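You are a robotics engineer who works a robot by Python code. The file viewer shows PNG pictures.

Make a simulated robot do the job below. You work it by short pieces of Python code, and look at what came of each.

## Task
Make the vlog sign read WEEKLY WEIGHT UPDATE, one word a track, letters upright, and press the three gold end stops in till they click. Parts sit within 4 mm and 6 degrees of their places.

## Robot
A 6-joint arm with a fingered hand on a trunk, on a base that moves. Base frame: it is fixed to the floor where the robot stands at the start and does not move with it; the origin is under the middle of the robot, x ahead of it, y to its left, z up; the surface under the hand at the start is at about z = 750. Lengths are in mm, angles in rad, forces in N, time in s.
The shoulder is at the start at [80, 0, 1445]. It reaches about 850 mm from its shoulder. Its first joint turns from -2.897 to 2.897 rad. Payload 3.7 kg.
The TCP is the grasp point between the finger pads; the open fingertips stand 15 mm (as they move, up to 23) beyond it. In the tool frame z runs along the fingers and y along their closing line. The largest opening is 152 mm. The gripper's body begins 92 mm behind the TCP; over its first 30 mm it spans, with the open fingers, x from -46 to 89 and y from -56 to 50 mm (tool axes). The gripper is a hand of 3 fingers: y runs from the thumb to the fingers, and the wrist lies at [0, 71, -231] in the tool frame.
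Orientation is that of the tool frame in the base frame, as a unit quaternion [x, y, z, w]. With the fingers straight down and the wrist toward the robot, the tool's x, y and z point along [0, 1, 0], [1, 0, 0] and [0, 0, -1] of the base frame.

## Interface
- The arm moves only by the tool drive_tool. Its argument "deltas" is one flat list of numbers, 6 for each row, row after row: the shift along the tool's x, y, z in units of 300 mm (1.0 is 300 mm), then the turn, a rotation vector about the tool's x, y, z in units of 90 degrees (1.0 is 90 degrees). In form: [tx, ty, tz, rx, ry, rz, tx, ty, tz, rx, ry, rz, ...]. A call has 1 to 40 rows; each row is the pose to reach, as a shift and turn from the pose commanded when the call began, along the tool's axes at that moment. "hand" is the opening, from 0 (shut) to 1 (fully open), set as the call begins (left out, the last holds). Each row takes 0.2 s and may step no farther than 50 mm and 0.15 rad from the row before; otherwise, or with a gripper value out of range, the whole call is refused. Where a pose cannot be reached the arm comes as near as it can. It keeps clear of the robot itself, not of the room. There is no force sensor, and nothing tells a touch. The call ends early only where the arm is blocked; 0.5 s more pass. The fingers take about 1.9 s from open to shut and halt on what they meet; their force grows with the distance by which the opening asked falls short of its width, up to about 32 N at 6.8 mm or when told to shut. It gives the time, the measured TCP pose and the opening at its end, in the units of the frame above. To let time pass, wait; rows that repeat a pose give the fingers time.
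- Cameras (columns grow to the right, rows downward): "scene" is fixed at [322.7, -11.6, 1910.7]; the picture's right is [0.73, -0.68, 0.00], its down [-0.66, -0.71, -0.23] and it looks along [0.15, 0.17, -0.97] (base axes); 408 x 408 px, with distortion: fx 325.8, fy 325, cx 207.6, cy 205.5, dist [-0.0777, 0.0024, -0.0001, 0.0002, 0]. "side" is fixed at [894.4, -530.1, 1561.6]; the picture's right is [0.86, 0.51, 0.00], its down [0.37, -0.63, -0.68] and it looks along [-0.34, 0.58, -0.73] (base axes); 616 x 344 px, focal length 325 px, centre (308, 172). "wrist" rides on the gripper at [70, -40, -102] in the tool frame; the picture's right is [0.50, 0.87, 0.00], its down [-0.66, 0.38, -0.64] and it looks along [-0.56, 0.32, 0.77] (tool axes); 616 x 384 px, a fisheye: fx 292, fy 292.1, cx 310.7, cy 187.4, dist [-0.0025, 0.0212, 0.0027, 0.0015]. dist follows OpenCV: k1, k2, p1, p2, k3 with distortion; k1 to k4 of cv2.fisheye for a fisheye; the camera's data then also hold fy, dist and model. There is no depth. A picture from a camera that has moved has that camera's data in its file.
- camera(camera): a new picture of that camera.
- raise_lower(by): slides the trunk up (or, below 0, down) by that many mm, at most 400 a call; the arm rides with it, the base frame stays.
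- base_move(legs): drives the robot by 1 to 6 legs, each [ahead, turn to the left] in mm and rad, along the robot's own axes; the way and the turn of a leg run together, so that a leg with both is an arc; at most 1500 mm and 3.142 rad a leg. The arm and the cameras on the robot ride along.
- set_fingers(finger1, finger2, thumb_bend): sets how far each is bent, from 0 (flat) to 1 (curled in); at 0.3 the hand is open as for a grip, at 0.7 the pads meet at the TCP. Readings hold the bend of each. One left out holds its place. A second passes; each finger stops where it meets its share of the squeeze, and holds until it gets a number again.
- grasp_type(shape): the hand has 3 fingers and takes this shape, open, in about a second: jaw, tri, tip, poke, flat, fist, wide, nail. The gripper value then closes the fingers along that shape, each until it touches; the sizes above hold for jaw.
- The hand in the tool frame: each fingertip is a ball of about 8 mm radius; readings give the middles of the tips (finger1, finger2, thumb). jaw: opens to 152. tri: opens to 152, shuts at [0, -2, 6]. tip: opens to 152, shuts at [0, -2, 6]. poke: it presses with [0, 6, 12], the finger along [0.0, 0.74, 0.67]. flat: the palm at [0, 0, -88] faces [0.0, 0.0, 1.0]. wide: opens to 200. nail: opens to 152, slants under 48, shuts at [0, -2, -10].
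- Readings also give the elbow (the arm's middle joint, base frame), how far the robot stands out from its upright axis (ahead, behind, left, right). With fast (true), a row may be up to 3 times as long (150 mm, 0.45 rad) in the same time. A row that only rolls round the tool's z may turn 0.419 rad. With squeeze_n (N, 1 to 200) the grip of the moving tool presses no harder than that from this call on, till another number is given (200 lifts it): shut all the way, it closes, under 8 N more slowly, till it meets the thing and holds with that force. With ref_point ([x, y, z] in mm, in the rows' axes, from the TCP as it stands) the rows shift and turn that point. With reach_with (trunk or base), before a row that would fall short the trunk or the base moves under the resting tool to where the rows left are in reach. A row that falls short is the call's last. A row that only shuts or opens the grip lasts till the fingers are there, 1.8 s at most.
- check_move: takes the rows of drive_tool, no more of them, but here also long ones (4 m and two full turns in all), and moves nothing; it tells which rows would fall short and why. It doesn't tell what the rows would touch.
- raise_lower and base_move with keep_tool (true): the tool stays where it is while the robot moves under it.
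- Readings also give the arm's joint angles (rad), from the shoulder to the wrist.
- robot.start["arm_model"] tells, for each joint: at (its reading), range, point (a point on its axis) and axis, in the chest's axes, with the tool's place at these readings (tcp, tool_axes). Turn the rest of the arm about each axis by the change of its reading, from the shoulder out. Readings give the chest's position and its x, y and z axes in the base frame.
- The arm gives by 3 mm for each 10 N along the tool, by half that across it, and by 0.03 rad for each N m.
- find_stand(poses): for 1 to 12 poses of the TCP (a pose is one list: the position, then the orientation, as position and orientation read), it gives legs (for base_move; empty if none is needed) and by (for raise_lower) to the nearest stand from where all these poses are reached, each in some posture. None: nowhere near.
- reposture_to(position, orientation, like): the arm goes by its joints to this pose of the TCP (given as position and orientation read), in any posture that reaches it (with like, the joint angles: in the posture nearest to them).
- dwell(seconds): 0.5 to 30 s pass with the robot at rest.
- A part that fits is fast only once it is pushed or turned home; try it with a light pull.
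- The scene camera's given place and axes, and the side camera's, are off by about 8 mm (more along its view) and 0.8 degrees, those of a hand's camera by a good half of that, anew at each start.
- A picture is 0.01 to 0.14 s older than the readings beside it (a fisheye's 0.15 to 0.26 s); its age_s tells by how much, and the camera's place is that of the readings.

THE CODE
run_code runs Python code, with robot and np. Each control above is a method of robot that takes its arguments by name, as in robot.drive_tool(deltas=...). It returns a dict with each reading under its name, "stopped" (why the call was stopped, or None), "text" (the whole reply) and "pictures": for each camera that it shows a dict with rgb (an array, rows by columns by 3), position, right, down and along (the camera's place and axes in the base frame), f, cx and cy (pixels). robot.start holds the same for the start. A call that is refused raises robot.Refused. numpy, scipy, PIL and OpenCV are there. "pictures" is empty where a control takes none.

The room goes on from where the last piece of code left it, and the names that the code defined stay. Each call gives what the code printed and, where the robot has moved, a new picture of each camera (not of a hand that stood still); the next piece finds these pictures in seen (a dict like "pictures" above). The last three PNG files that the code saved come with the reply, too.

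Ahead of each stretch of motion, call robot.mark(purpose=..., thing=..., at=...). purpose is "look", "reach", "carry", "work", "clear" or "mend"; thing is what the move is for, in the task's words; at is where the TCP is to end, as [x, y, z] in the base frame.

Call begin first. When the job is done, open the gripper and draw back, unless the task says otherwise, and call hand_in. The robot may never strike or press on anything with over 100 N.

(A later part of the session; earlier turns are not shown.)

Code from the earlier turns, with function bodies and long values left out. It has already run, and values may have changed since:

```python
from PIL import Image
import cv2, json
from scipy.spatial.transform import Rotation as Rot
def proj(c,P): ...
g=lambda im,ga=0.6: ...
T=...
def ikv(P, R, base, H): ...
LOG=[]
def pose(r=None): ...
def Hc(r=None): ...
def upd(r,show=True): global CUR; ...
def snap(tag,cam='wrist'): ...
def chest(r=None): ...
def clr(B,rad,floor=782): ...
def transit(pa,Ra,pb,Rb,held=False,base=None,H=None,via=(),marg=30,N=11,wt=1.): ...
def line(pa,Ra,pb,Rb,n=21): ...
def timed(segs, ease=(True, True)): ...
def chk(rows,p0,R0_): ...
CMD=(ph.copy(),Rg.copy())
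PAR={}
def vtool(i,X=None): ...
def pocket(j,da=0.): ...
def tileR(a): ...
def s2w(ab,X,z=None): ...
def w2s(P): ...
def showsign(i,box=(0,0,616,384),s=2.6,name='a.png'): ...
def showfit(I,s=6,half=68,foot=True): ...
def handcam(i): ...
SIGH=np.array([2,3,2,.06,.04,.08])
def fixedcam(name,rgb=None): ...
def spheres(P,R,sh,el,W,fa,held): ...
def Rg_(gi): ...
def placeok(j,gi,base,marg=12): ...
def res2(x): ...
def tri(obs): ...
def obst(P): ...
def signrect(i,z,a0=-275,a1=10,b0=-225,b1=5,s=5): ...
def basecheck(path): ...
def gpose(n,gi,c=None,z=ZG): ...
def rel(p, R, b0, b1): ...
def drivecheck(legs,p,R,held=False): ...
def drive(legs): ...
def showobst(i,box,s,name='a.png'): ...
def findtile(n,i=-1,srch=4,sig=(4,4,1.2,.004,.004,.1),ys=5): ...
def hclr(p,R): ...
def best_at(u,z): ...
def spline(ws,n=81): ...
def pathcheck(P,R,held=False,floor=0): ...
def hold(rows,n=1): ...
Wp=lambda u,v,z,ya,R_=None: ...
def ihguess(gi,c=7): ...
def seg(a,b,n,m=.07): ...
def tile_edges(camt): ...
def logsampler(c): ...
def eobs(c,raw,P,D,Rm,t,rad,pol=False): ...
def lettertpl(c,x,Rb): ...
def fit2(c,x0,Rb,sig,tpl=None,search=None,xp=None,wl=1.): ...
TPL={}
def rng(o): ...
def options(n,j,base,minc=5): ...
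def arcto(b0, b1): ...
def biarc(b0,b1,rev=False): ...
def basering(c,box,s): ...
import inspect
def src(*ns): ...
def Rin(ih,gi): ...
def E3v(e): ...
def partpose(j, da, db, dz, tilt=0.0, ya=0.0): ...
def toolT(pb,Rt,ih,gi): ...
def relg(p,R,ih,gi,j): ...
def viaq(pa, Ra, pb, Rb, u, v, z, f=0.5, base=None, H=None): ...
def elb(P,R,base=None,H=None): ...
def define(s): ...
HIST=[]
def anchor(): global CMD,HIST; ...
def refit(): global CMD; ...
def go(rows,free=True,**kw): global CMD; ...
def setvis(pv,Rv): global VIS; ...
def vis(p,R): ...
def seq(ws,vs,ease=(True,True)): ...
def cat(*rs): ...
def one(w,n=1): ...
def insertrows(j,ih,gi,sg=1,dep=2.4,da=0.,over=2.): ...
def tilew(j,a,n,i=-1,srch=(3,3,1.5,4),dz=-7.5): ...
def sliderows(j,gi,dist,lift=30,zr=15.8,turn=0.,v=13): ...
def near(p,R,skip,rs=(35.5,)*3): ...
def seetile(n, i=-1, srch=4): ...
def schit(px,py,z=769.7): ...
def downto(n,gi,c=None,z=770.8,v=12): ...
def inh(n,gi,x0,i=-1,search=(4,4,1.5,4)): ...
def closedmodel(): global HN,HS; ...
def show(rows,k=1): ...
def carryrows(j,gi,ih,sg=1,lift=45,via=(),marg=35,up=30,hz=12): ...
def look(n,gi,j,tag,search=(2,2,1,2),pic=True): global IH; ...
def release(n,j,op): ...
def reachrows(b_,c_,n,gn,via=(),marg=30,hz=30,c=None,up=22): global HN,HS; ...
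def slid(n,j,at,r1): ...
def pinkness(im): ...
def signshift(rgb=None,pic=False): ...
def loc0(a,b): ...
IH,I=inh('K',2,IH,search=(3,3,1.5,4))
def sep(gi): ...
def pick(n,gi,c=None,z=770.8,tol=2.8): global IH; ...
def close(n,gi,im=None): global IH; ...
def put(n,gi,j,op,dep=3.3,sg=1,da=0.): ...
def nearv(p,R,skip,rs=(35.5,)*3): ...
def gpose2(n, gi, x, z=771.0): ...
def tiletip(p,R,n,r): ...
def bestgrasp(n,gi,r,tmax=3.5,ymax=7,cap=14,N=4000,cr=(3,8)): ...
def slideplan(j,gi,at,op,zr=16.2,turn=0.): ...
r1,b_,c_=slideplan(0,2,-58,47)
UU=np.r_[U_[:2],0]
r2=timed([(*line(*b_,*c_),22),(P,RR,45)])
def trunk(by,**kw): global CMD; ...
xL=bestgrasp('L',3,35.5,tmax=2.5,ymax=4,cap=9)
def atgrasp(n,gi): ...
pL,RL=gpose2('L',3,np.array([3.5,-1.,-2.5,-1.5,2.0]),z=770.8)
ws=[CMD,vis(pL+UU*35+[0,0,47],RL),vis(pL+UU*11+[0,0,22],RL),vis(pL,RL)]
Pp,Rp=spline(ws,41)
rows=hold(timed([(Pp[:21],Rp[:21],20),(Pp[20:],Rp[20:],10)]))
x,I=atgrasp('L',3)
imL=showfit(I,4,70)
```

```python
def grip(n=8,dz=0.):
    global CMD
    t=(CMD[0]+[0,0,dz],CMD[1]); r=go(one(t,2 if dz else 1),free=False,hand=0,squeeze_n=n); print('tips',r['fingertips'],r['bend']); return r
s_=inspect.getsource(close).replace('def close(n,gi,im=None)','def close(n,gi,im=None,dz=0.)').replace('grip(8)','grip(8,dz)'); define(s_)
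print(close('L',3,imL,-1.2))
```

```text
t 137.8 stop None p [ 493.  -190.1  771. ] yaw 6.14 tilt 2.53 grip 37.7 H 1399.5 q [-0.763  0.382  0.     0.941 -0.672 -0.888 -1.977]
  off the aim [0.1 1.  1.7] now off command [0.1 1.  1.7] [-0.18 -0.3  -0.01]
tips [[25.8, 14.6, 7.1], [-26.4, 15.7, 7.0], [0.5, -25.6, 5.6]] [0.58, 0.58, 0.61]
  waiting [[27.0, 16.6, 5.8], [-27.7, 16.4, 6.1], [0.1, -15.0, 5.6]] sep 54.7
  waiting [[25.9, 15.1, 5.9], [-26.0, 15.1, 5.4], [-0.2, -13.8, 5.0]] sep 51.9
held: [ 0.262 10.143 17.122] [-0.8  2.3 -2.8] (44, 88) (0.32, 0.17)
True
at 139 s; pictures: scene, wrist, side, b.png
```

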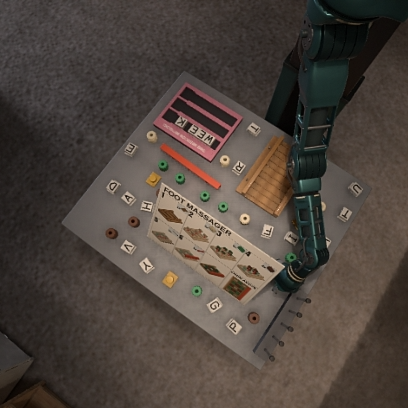

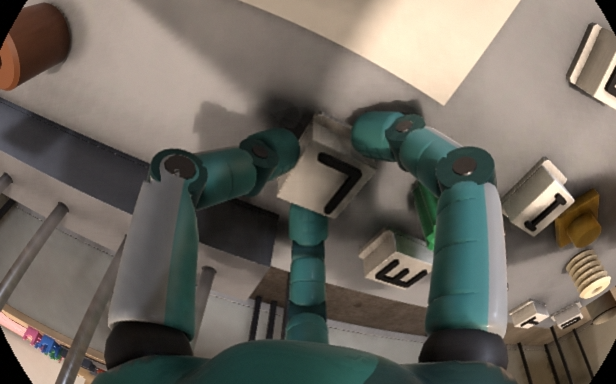

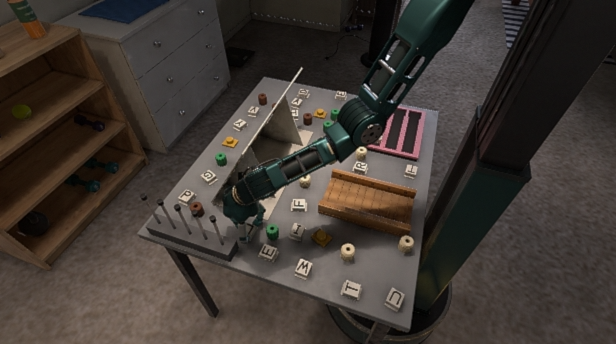

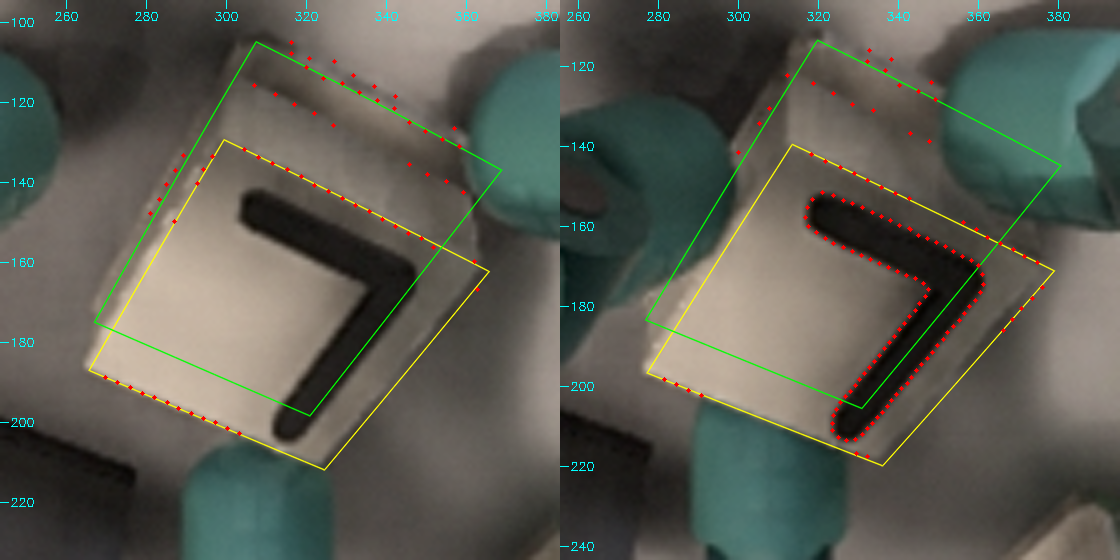

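```python
def carryrows2(ws,j,gi,ih,sg=1,via=(),marg=35,up=30,hz=12,v0=16):
    closedmodel(); Pp,Rp=spline([CMD]+ws,31); a=ws[-1]; h=toolT(*partpose(j,0,1.6*sg,hz,7*sg),ih,gi); b=(h[0]+[0,0,up],h[1])
    print('way out',clr(*spheres(Pp,Rp,*ikv(Pp,Rp,chest(),np.full(31,Hc()))[2:],True),0).min(1)[::3].round(0))
    P,RR=transit(*a,*b,held=True,via=[viaq(*a,*b,*v) for v in via],marg=marg)
    return hold(timed([(Pp[:16],Rp[:16],v0),(Pp[15:],Rp[15:],28),(P,RR,45),(*line(*b,*h),14)]))
p,R=CMD
rows=cat(one(CMD),carryrows2([(p+UU*9+[0,0,22],R),(p+UU*30+[0,0,52],R),(p+UU*65+[0,0,78],R)],0,3,IH,via=[(430,385,870)])); chk(rows,*CMD); show(rows,2)
```

```text
way out [10. 13. 14. 14. 14. 12. 14. 19. 25. 29. 35.]
transit: clearance [35. 40. 39. 35. 38. 35. 35. 35. 40. 42. 25.] min 25 max tilt 9 z [847. 845. 848. 850. 849. 831.] q6 -2.13>-2.84 lim 0.16
27 rows; every row is in reach
fingertips at the last pose, as now bent (base frame): [[660.0, 536.0, 792.0], [609.0, 529.0, 800.0], [630.0, 561.0, 797.0]]
[[ 295  106  769  196  112    3   89 -197]
 [ 307  106  796  180  100    3   95 -206]
 [ 328  106  823  162   88    3   86 -211]
 [ 364  123  847  135   65    2   70 -212]
 [ 385  209  846  100   18    1   62 -211]
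 [ 400  297  845   61  -11    1   61 -216]
 [ 415  385  847   28  -11    2   53 -227]
 [ 436  473  850   17   11    2   50 -243]
 [ 462  558  850   37   27    1   39 -261]
 [ 494  642  849   69   14    1   25 -275]
 [ 532  723  848   92  -27    4   17 -283]
 [ 566  793  834   97  -78    9   16 -284]
 [ 572  804  812   97  -88    9   16 -284]
 [ 572  804  801   97  -90    9   16 -284]]
at 139 s; pictures: scene, wrist, side
```

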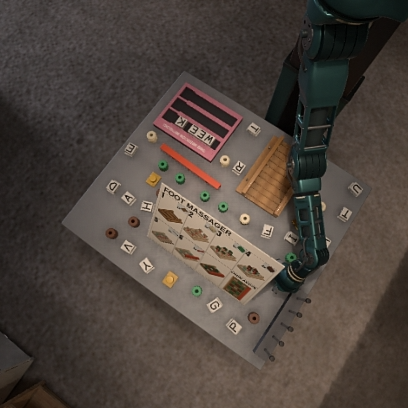

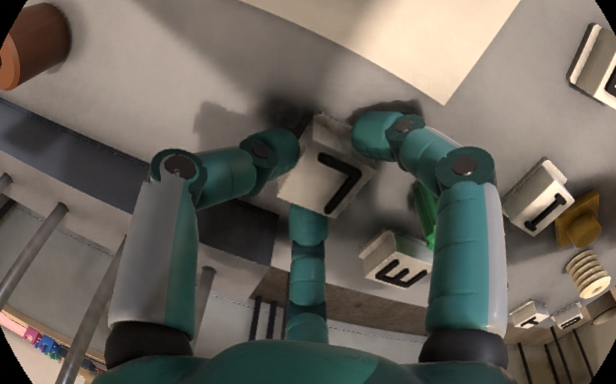

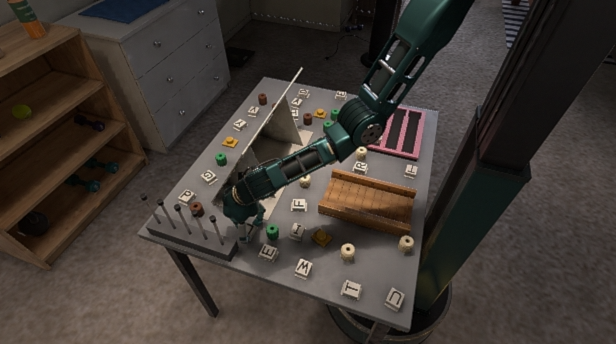

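```python
robot.mark(purpose='carry',thing='letter L',at=[float(x) for x in pocket(0)+[0,0,15]])
r=go(rows); print(r['fingertips']); look('L',3,0,'hov',search=(3,3,1.5,4));
```

```text
t 144.9 stop None p [633.6 546.2 801.3] yaw 278.04 tilt 9.08 grip 29.9 H 1399.5 q [ 1.377  0.168  0.     1.384 -0.045 -0.836 -2.831]
  off the aim [0.3 0.1 0.3] now off command [0.2 0.1 0.3] [-0.13 -0.26 -0.07]
[[25.6, 13.6, 6.2], [-24.8, 13.3, 5.5], [-0.1, -12.9, 3.7]]
view 47 340 pts rms 0.43 corr [-0.175 -0.157 -0.774  0.001 -0.004 -0.002] sd [0.063 0.083 0.129]
held: [ 1.4   10.962 16.955] [-1.4  2.2 -0.3] (56, 88) (0.23, 0.21)
part vs pocket: along -1.06 across 0.27 above rim 11.52 | rot about along 6.7 across 1.0 yaw -2.7 | TCP above rim 28.5
at 145 s; pictures: scene, wrist, side, b.png
```

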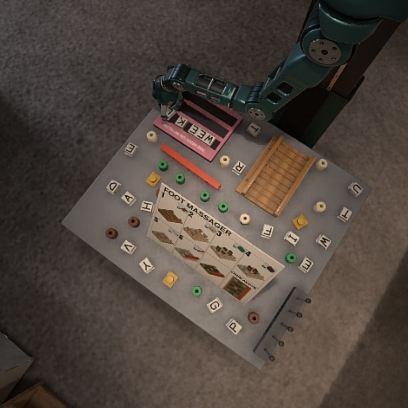

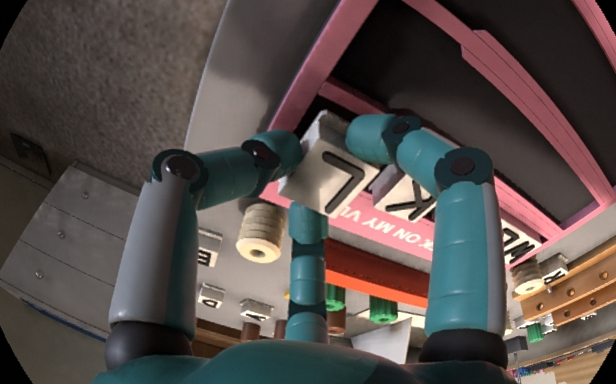

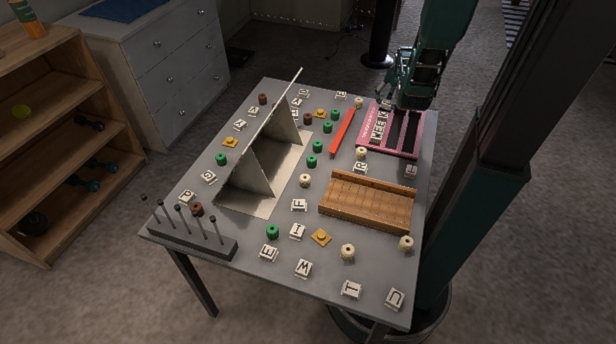

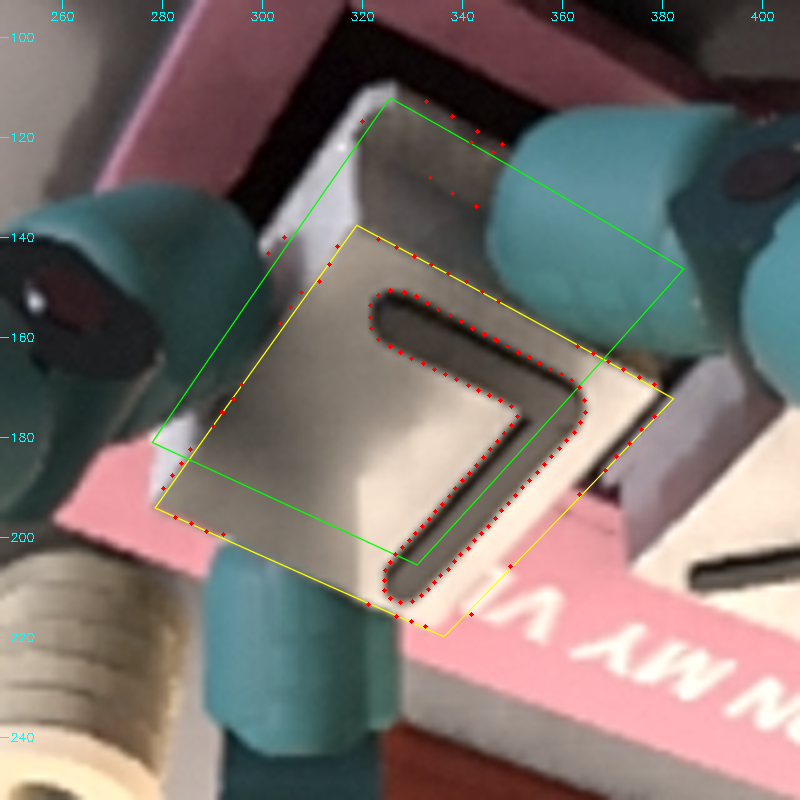

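```python
i=len(LOG)-1; ims=[]
for x0 in (IH, IH+[0,-.8,1.2,.04,-.02,0], IH+[0,0,1.5,0,0,0]):
    x,I=fit2(handcam(i),x0,Rg_(3),SIGH*1.5); print(x[:3],np.degrees(x[3:]).round(1),I['cnt'],I['rms']); relg(*vtool(i),x,3,0); ims.append(showfit(I,5,62))
Image.fromarray(np.hstack(ims)).save('b.png')
```

```text
[ 1.378 11.325 16.945] [-2.7  2.1 -1.3] (58, 0) (0.24, 0)
part vs pocket: along -1.42 across 0.31 above rim 11.53 | rot about along 6.9 across 2.2 yaw -1.6 | TCP above rim 28.5
[ 1.251  9.32  17.9  ] [2.6 2.5 0.2] (68, 0) (0.21, 0)
part vs pocket: along 0.60 across 0.48 above rim 10.61 | rot about along 6.3 across -2.9 yaw -3.5 | TCP above rim 28.5
[ 1.129  9.189 17.594] [1.8 2.1 0.9] (68, 0) (0.23, 0)
part vs pocket: along 0.73 across 0.54 above rim 10.93 | rot about along 6.7 across -2.1 yaw -4.1 | TCP above rim 28.5
at 145 s; pictures: b.png
```

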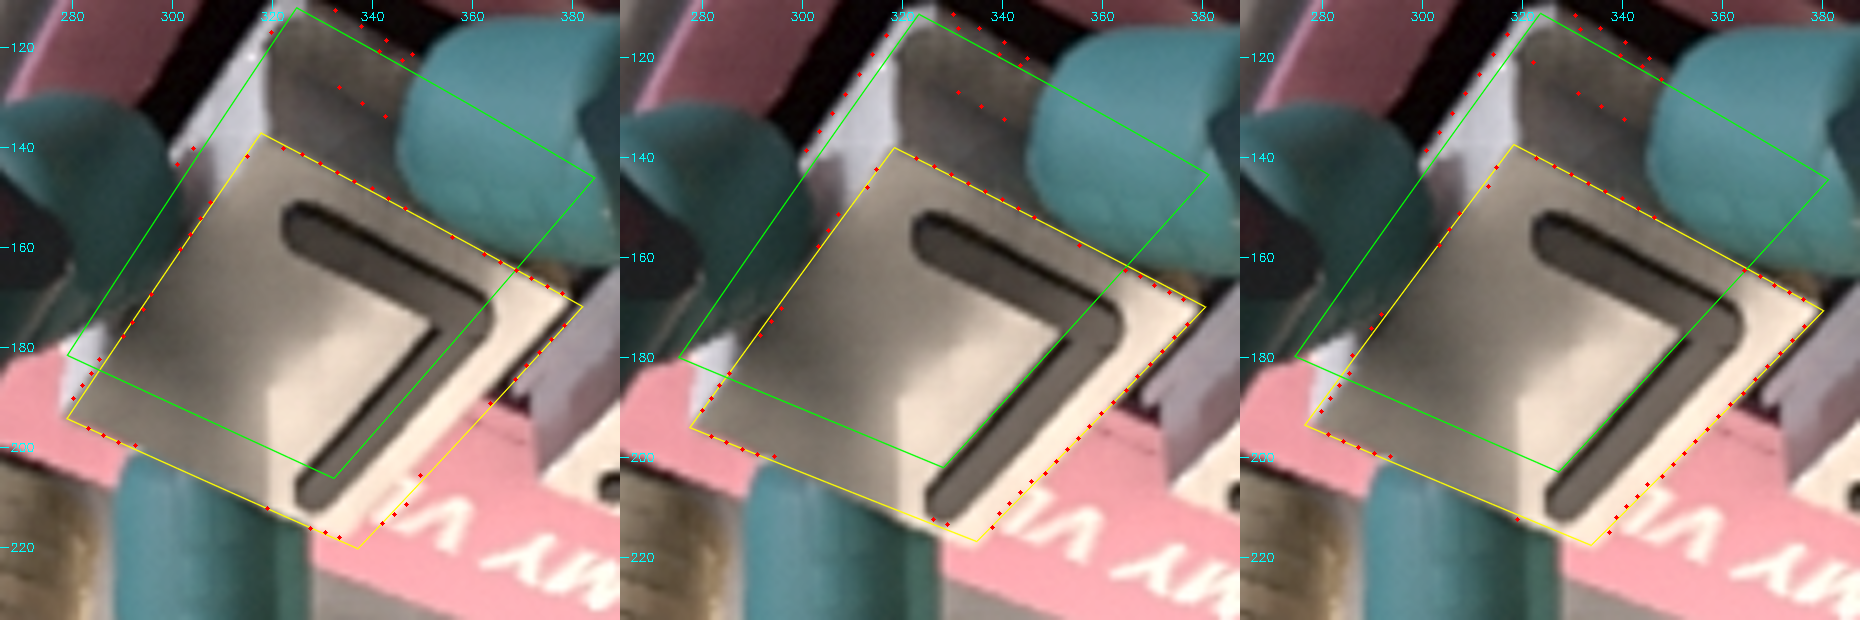

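```python
x,I=fit2(handcam(i),np.r_[1.2,9.2,17.9,np.radians([2.5,2.3,.4])],Rg_(3),SIGH*1.5); print(x[:3],np.degrees(x[3:]).round(1),I['cnt'],I['rms'])
IH=x; TPL['L']=lettertpl(handcam(i),x,Rg_(3))
xt=put('L',3,0,52,dep=3.2)
```

```text
[ 1.134  9.177 17.584] [1.8 2.1 0.9] (68, 0) (0.23, 0)
t 147.4 stop None p [633.2 546.2 787.4] yaw 282.32 tilt 2.85 grip 30.1 H 1399.5 q [ 1.325  0.22   0.     1.278 -0.134 -0.836 -2.855]
  off the aim [1.1 0.3 0.8] now off command [1.1 0.3 0.8] [ 0.09 -0.21  0.16]
[[23.8, 14.5, 5.2], [-25.5, 13.9, 5.1], [-0.1, -12.9, 3.7]]
view 48 334 pts rms 0.26 corr [ 0.511 -0.272 -0.201  0.003 -0.001 -0.003] sd [0.053 0.06  0.109]
held: [ 0.564  9.461 17.693] [1.1 1.6 1. ] (67, 88) (0.35, 0.16)
part vs pocket: along -0.16 across -1.21 above rim -1.91 | rot about along 0.8 across 0.3 yaw 0.1 | TCP above rim 15.5
t 149.1 stop None p [633.3 547.1 787.4] yaw 282.43 tilt 2.85 grip 55.3 H 1399.5 q [ 1.325  0.218  0.     1.278 -0.133 -0.836 -2.859]
  off the aim [1.2 1.2 0.8] now off command [1.2 1.2 0.8] [ 0.09 -0.2   0.28]
[[33.9, 19.9, 5.9], [-30.4, 16.4, 5.6], [0.1, -33.8, 6.0]]
view 49 368 pts rms 0.28 corr [ 0.312 -0.96  -1.098  0.004 -0.    -0.003] sd [0.048 0.05  0.097]
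L in track: along -2.6 across -0.3 z -7.1 rot [-0.7 -1.   0.9] (99, 88) (0.31, 0.14)
at 149 s; pictures: scene, wrist, side, b.png
```

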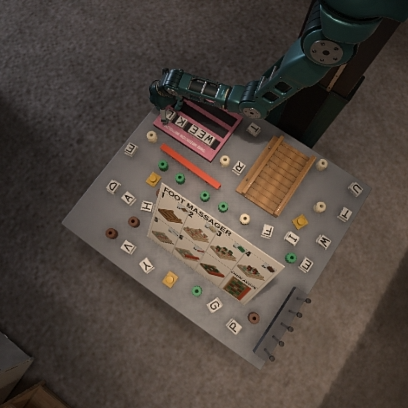

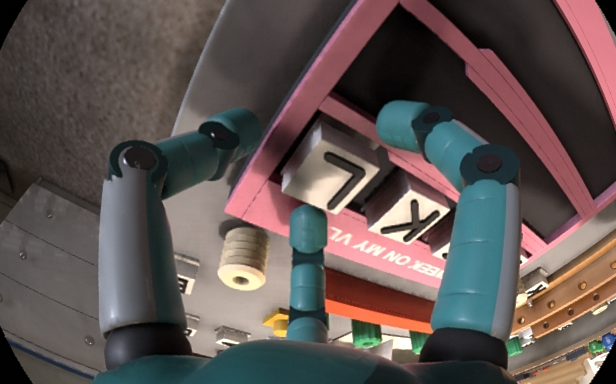

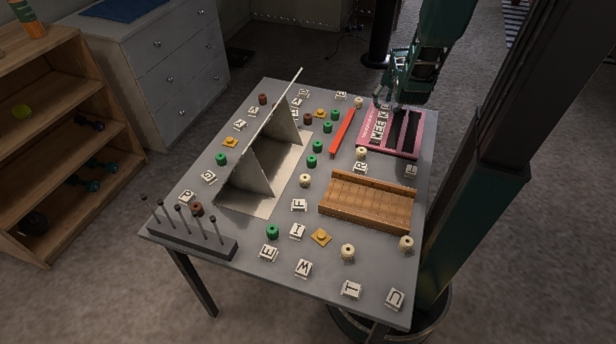

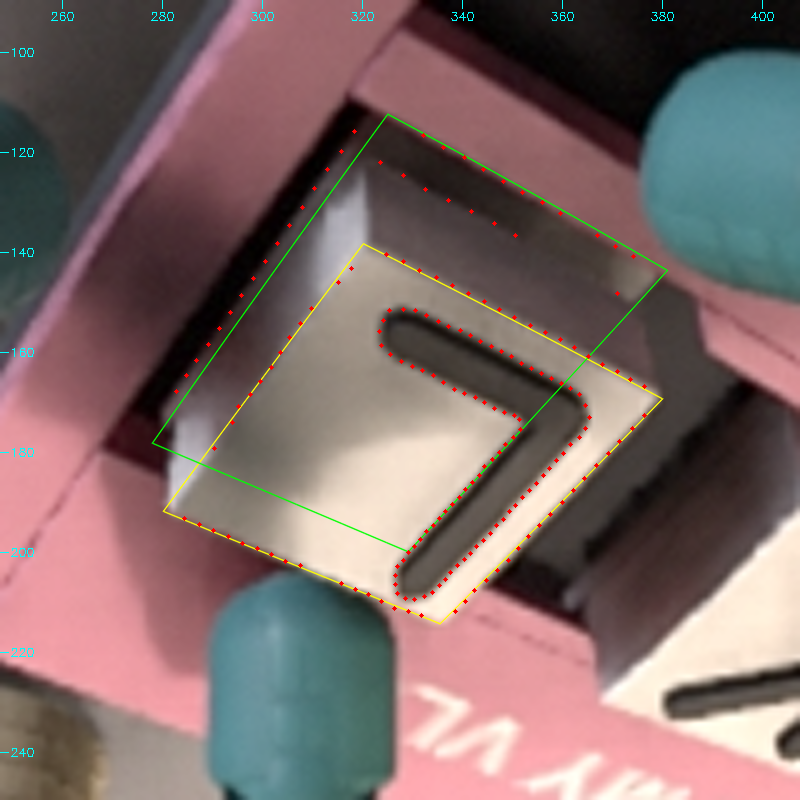

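```python
T['W2']=np.array([696.5,-207.5,277.5]); T['E3']=np.array([591.3,-217.2,188.7]); T['I']=np.array([624.2,-119.3,100.2])
b=chest()
for n,j in [('W2',1),('E3',1),('I',1),('U',2)]: options(n,j,b,3)
r1,b_,c_=slideplan(0,3,-65,52)
r2,pg=reachrows(b_,c_,'W2',2,via=[(430,385,870)],hz=40,up=25); chk(cat(r1,r2),*CMD); show(r2,2)
```

```text
W2 -> 1
     g1 k2 c62 pick 1400-1420 -0.8 place 1220-1474 -1.5
     g2 k1 c48 pick 1320-1440 -1.2 place 1160-1474 -2.0
     g3 k0 c51 pick 1220-1474 -1.6 place 1474-1474 -2.9
     g4 k3 c68 pick 1200-1474 -2.1 place 1140-1474 2.3
     g5 k2 c62 pick 1440-1474 -2.9 place 1180-1474 1.7
     g6 k1 c48 pick 1200-1474 2.4 place 1280-1440 1.4
     g7 k0 c51 pick 1200-1474 1.7 place 1380-1400 1.0
E3 -> 1
     g5 k2 c21 pick 1240-1420 -1.4 place 1180-1474 1.7
     g6 k1 c9 pick 1180-1440 -1.9 place 1280-1440 1.4
I -> 1
     g0 k3 c26 pick 1220-1474 1.9 place 1320-1440 -1.2
     g1 k2 c7 pick 1280-1474 1.4 place 1220-1474 -1.5
     g2 k1 c3 pick 1380-1474 1.0 place 1160-1474 -2.0
     g3 k0 c21 pick 1440-1460 0.7 place 1474-1474 -2.9
     g6 k1 c3 pick 1440-1460 -0.7 place 1280-1440 1.4
     g7 k0 c21 pick 1380-1474 -1.0 place 1380-1400 1.0
U -> 2
     g2 k1 c80 pick 1440-1440 -0.6 place 1140-1474 -2.2
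     g4 k3 c66 pick 1300-1474 -1.3 place 1160-1474 2.0
     g5 k2 c75 pick 1200-1474 -1.8 place 1220-1474 1.5
     g6 k1 c80 pick 1220-1474 -2.5 place 1300-1440 1.2
     g7 k0 c74 pick 1280-1474 2.8 place 1400-1400 0.9
     g11 k0 c74 pick 1440-1460 0.7 place 1380-1400 -1.0
fingers along [-7.7 -7.7 43.3] slide 83.8
transit: clearance [22. 39. 37. 32. 30. 34. 32. 31. 38. 38. 39.] min 22 max tilt 6 z [818. 840. 840. 837. 835. 836.] q6 -2.76>-1.40 lim 0.14
at grasp: 
30 rows; every row is in reach
fingertips at the last pose, as now bent (base frame): [[729.0, -189.0, 806.0], [701.0, -247.0, 806.0], [666.0, -199.0, 806.0]]
[[ 571  721  803   87  -20    0   26 -274]
 [ 552  684  830   78    5    1   30 -270]
 [ 517  603  840   46   34    3   49 -251]
 [ 486  519  841   19   24    5   52 -226]
 [ 467  431  840   15   -4    6   44 -201]
 [ 463  342  837   34  -24    5   30 -178]
 [ 467  253  836   71   -9    3   19 -161]
 [ 476  164  835  101   38    2   15 -150]
 [ 487   77  835  116  102    0   18 -143]
 [ 492   46  823  119  127    0   24 -137]
 [ 492   46  811  120  129    0   28 -134]]
at 149 s; pictures: scene, wrist, side
```

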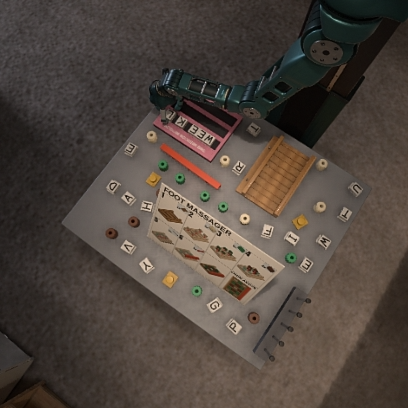

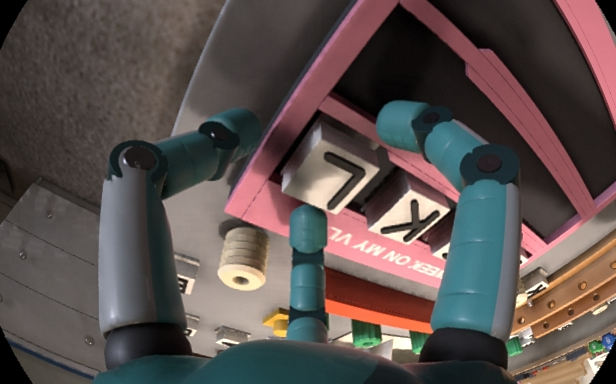

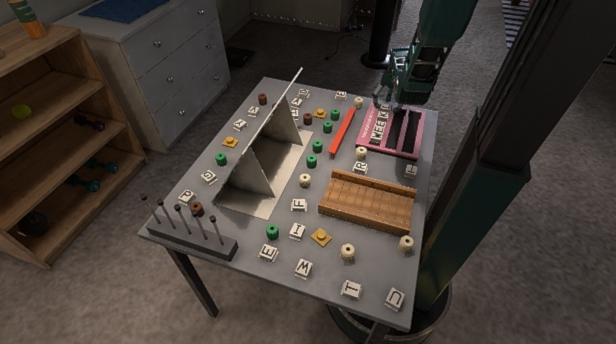

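```python
if slid('L',0,-63,r1):
    robot.mark(purpose='reach',thing='letter W',at=[float(x) for x in pg])
    r=go(r2,hand=50/152); c=snap('W2hov'); x,I=seetile('W2'); Image.fromarray(showfit(I,5,60)).save('b.png')
    print(near(*gpose('W2',2,z=770.8),'W2',(33,)*3))
```

```text
t 151.1 stop None p [647.1 463.6 790.6] yaw 282.05 tilt 0.16 grip 52.2 H 1399.5 q [ 1.215 -0.038  0.     1.6   -0.264 -0.909 -2.721]
  off the aim [-0.9  0.   2.1] now off command [-0.9  0.   2.1] [ 0.07 -0.05 -0.12]
[[28.6, 16.9, 6.3], [-30.4, 16.4, 5.6], [0.1, -33.8, 6.0]]
view 50 352 pts rms 0.21 corr [ 1.636  5.584 -1.529  0.004 -0.001 -0.008] sd [0.046 0.094 0.077]
L in track: along -58.3 across 1.8 z -9.4 rot [ 0.4 -2.4 -1.4] (87, 88) (0.37, 0.29)
t 155.6 stop None p [ 697.2 -212.5  811.2] yaw 337.57 tilt 0.26 grip 50.7 H 1399.5 q [-1.272  0.298  0.     1.244 -0.672 -1.726 -1.342]
  off the aim [-0.1  0.9  0.2] now off command [-0.1  0.8  0.1] [ 0.03 -0.23  0.07]
W2 at [ 698.39  -208.324  751.616] up 277.7 moved [ 1.89  -0.824] [22 22 22  5] rms 0.22
   all edges [ 698.352 -208.513  751.183] up 277.8 (96, 0) (0.12, 0)
at 156 s; pictures: scene, wrist, side, c.png, b.png
```

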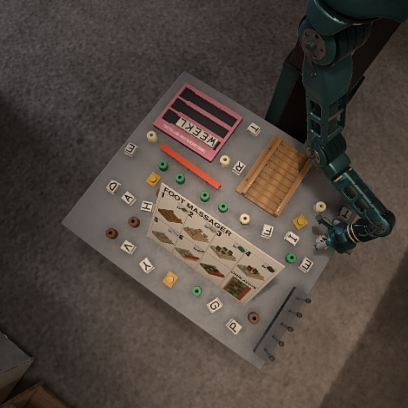

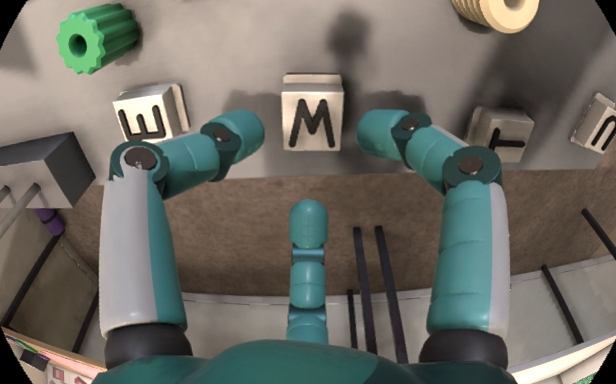

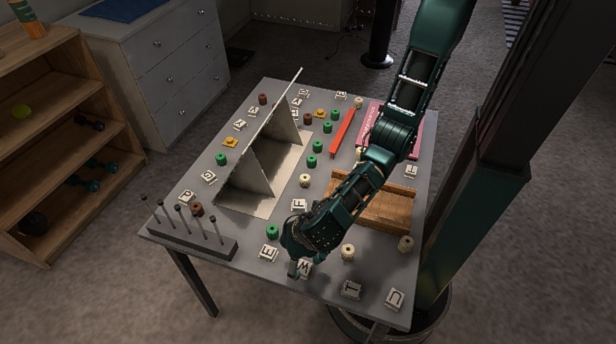

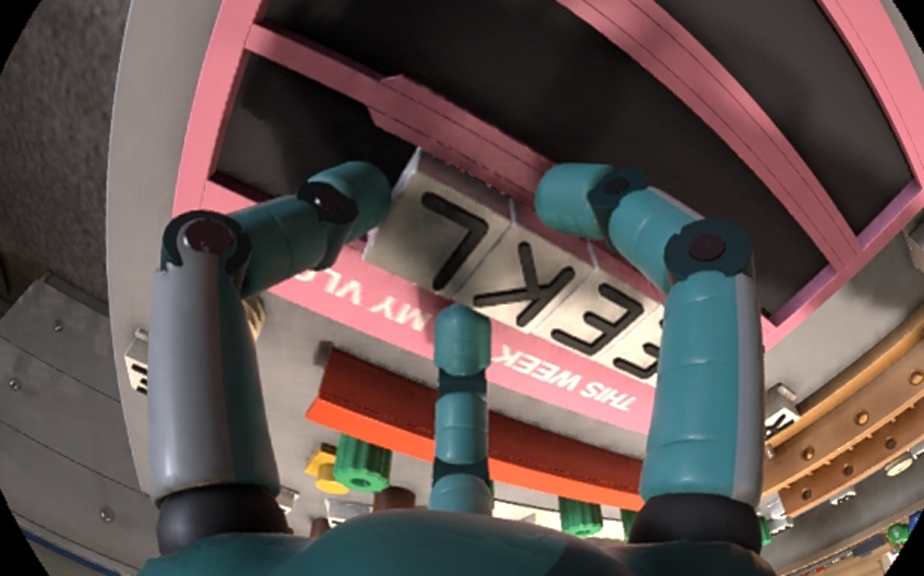

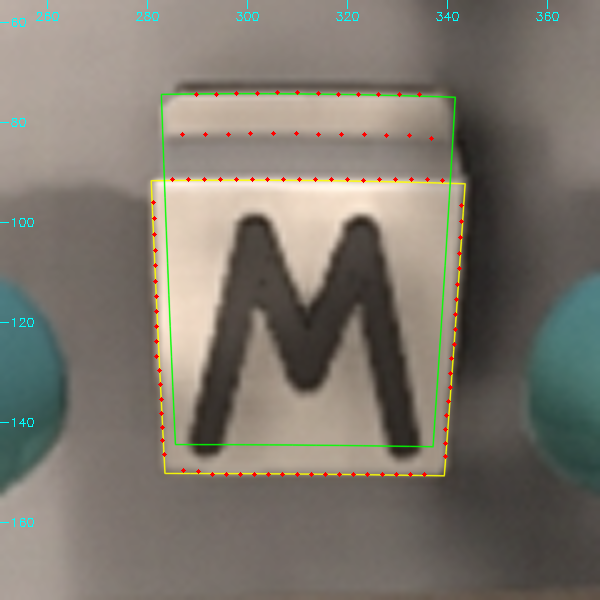

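```python
if pick('W2',2):
    rows=carryrows(1,2,IH,lift=45,via=[(430,385,870)]); chk(rows,*CMD); show(rows,3)
```

```text
t 156.8 stop None p [ 700.1 -213.5  770.2] yaw 337.57 tilt 0.26 grip 50.7 H 1399.5 q [-1.279  0.339  0.     1.019 -0.667 -1.581 -1.216]
  off the aim [ 1.4  1.1 -0.2] now off command [ 1.2  1.  -0.2] [-0.19 -0.08 -0.11]
in hand frame [ 4.927 -2.695 20.827] [-0.2 -0.3 -0.1] expected [ 5.002 -3.805 18.78 ] ideal [ 6.062 -3.5   19.5  ] (103, 0) (0.18, 0) 135
t 157.9 stop None p [ 700.2 -213.3  770.4] yaw 337.57 tilt 0.16 grip 38.3 H 1399.5 q [-1.279  0.337  0.     1.021 -0.667 -1.583 -1.216]
  off the aim [ 1.3  1.2 -0. ] now off command [ 1.3  1.2 -0. ] [-0.13 -0.17 -0.11]
tips [[24.6, 13.9, 6.2], [-19.8, 11.0, 5.7], [-0.4, -29.1, 6.0]] [0.6, 0.62, 0.59]
  waiting [[24.6, 13.9, 6.2], [-12.3, 7.0, 7.3], [0.2, -30.1, 5.3]] sep 50.3
  waiting [[23.0, 13.0, 5.5], [-4.6, 2.8, 5.2], [0.5, -29.0, 6.2]] sep 47.6
held: [ 16.267 -10.028  18.465] [-0.2 -0.5  1. ] (72, 135) (0.18, 0.19)
transit: clearance [12. 32. 35. 37. 38. 38. 38. 48. 48. 44. 29.] min 12 max tilt 7 z [815. 847. 852. 853. 852. 835.] q6 -1.35>-2.36 lim 0.05
25 rows; every row is in reach
fingertips at the last pose, as now bent (base frame): [[690.0, 524.0, 798.0], [666.0, 542.0, 801.0], [681.0, 571.0, 798.0]]
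[[ 493   45  784  121  136    0   37 -126]
 [ 488   77  824  116  103    0   19 -138]
 [ 476  205  847   91   17    2    5 -148]
 [ 473  336  852   41  -23    4   12 -164]
 [ 487  467  853   14    6    5   33 -191]
 [ 524  593  853   47   29    3   54 -219]
 [ 574  715  849   91  -26    2   65 -235]
 [ 610  793  829   98  -89    7   65 -235]
 [ 610  793  805   98  -90    7   69 -231]]
at 159 s; pictures: scene, wrist, side, b.png
```

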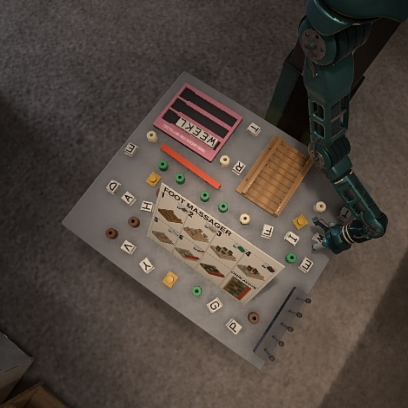

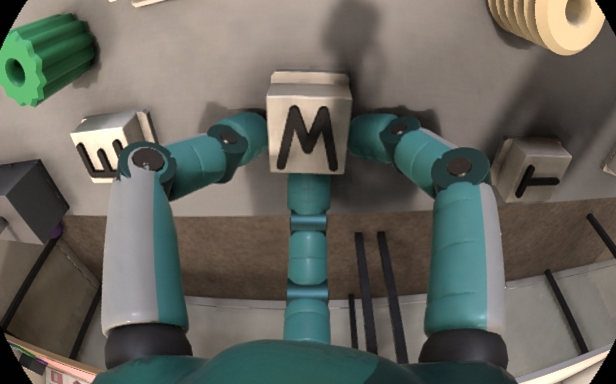

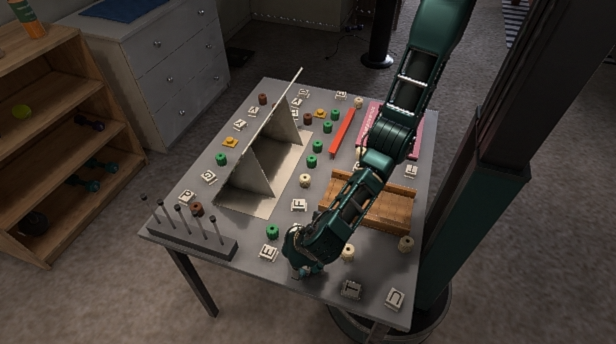

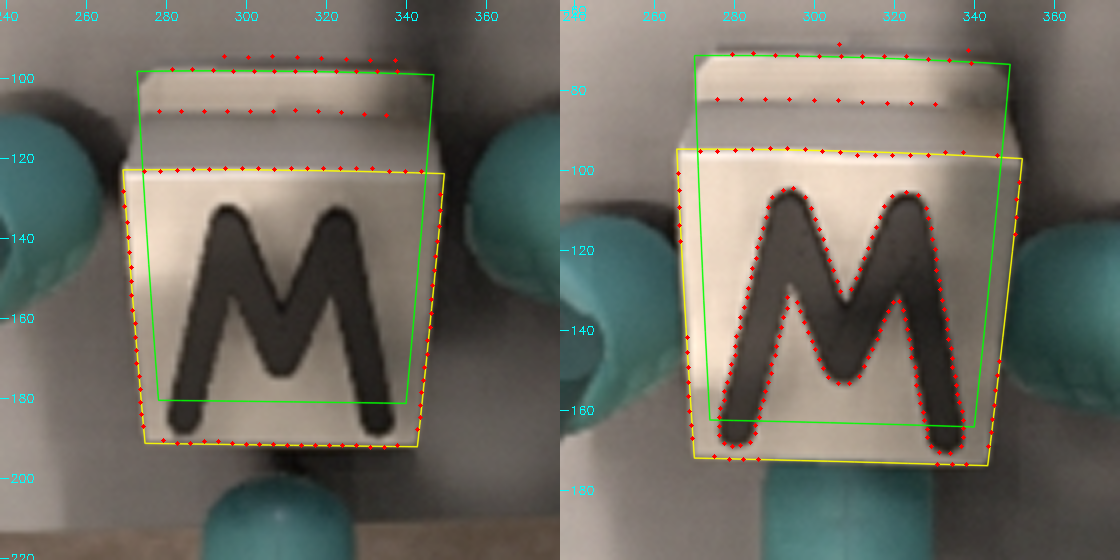

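```python
robot.mark(purpose='carry',thing='letter W',at=[float(x) for x in pocket(1)+[0,0,15]])
r=go(cat(one(CMD),rows)); print(r['fingertips']); look('W2',2,1,'hov',search=(4,4,1.5,4));
```

```text
t 164.8 stop None p [671.8 542.1 805. ] yaw 252.17 tilt 6.39 grip 29.8 H 1399.5 q [ 1.368  0.171  0.     1.414 -0.386 -1.052 -2.309]
  off the aim [-1.  -0.7  0.5] now off command [-0.8 -0.6  0.4] [-0.02 -0.11  0.01]
[[22.3, 11.5, 4.4], [-4.2, 2.2, 4.8], [-0.4, -27.5, 4.7]]
view 54 365 pts rms 0.22 corr [ 2.303  1.993 -0.516  0.002 -0.    -0.008] sd [0.092 0.084 0.222]
held: [ 17.366 -11.111  17.416] [-2.  -1.   0.8] (72, 133) (0.27, 0.19)
part vs pocket: along 2.14 across -1.36 above rim 12.94 | rot about along 8.2 across 1.3 yaw -0.2 | TCP above rim 32.5
at 165 s; pictures: scene, wrist, side, b.png
```

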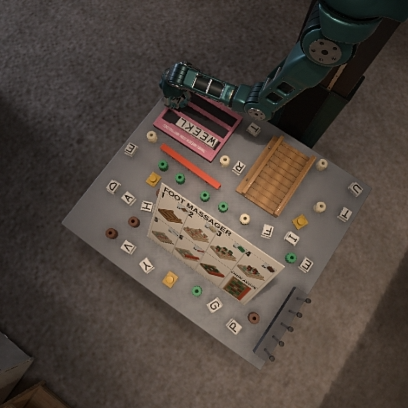

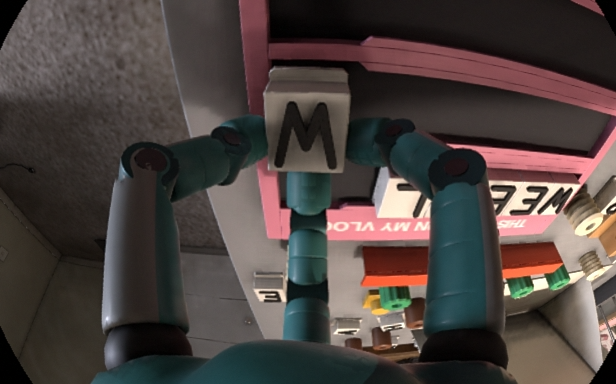

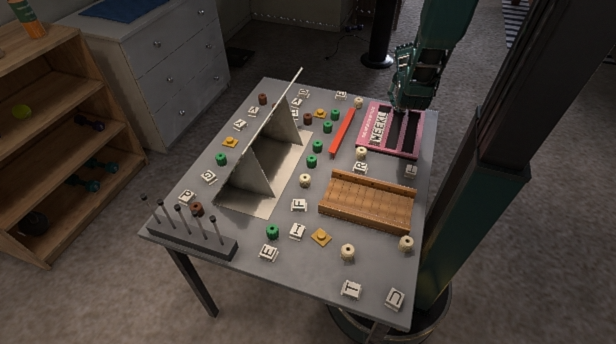

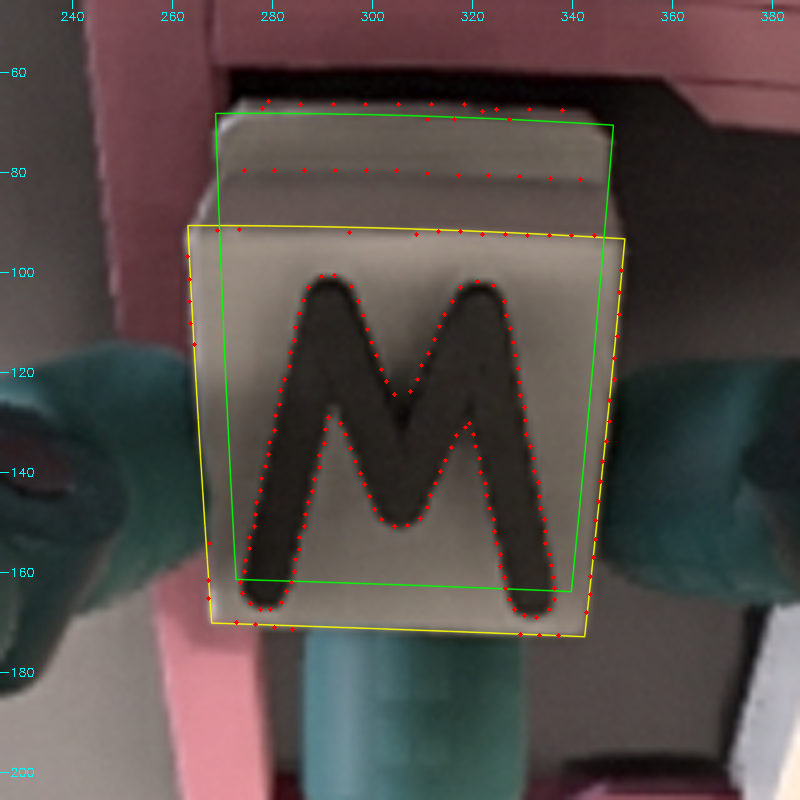

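```python
x=signshift()
cs=fixedcam('scene',robot.camera(camera='scene')['pictures']['scene']['rgb'])
def scenerect(c,z=783,s=4):
    A,B=np.meshgrid(np.arange(-285,15,1/s),np.arange(10,-230,-1/s)); q=proj(c,s2w(np.c_[A.ravel(),B.ravel()],PAR,z)).reshape(A.shape+(2,)).astype(np.float32)
    im=cv2.remap(g(c['rgb'],.8),q[...,0],q[...,1],cv2.INTER_CUBIC); a_=w2s(pocket(0))[0]
    for v in range(-240,41,10):
        x=int((a_+v+285)*s); cv2.line(im,(x,0),(x,10),(0,255,255),1); cv2.putText(im,str(v),(x-12,22),0,.35,(0,255,255),1)
    return im
Image.fromarray(scenerect(cs)).save('a.png'); Image.fromarray(signrect(len(LOG)-1,783.3,s=4)).save('b.png'); showsign(len(LOG)-1,s=2,name='c.png');
```

```text
sign shift since start: along -1.3 across 1.7 turn 0.43 deg
at 165 s; pictures: a.png, b.png, c.png
```

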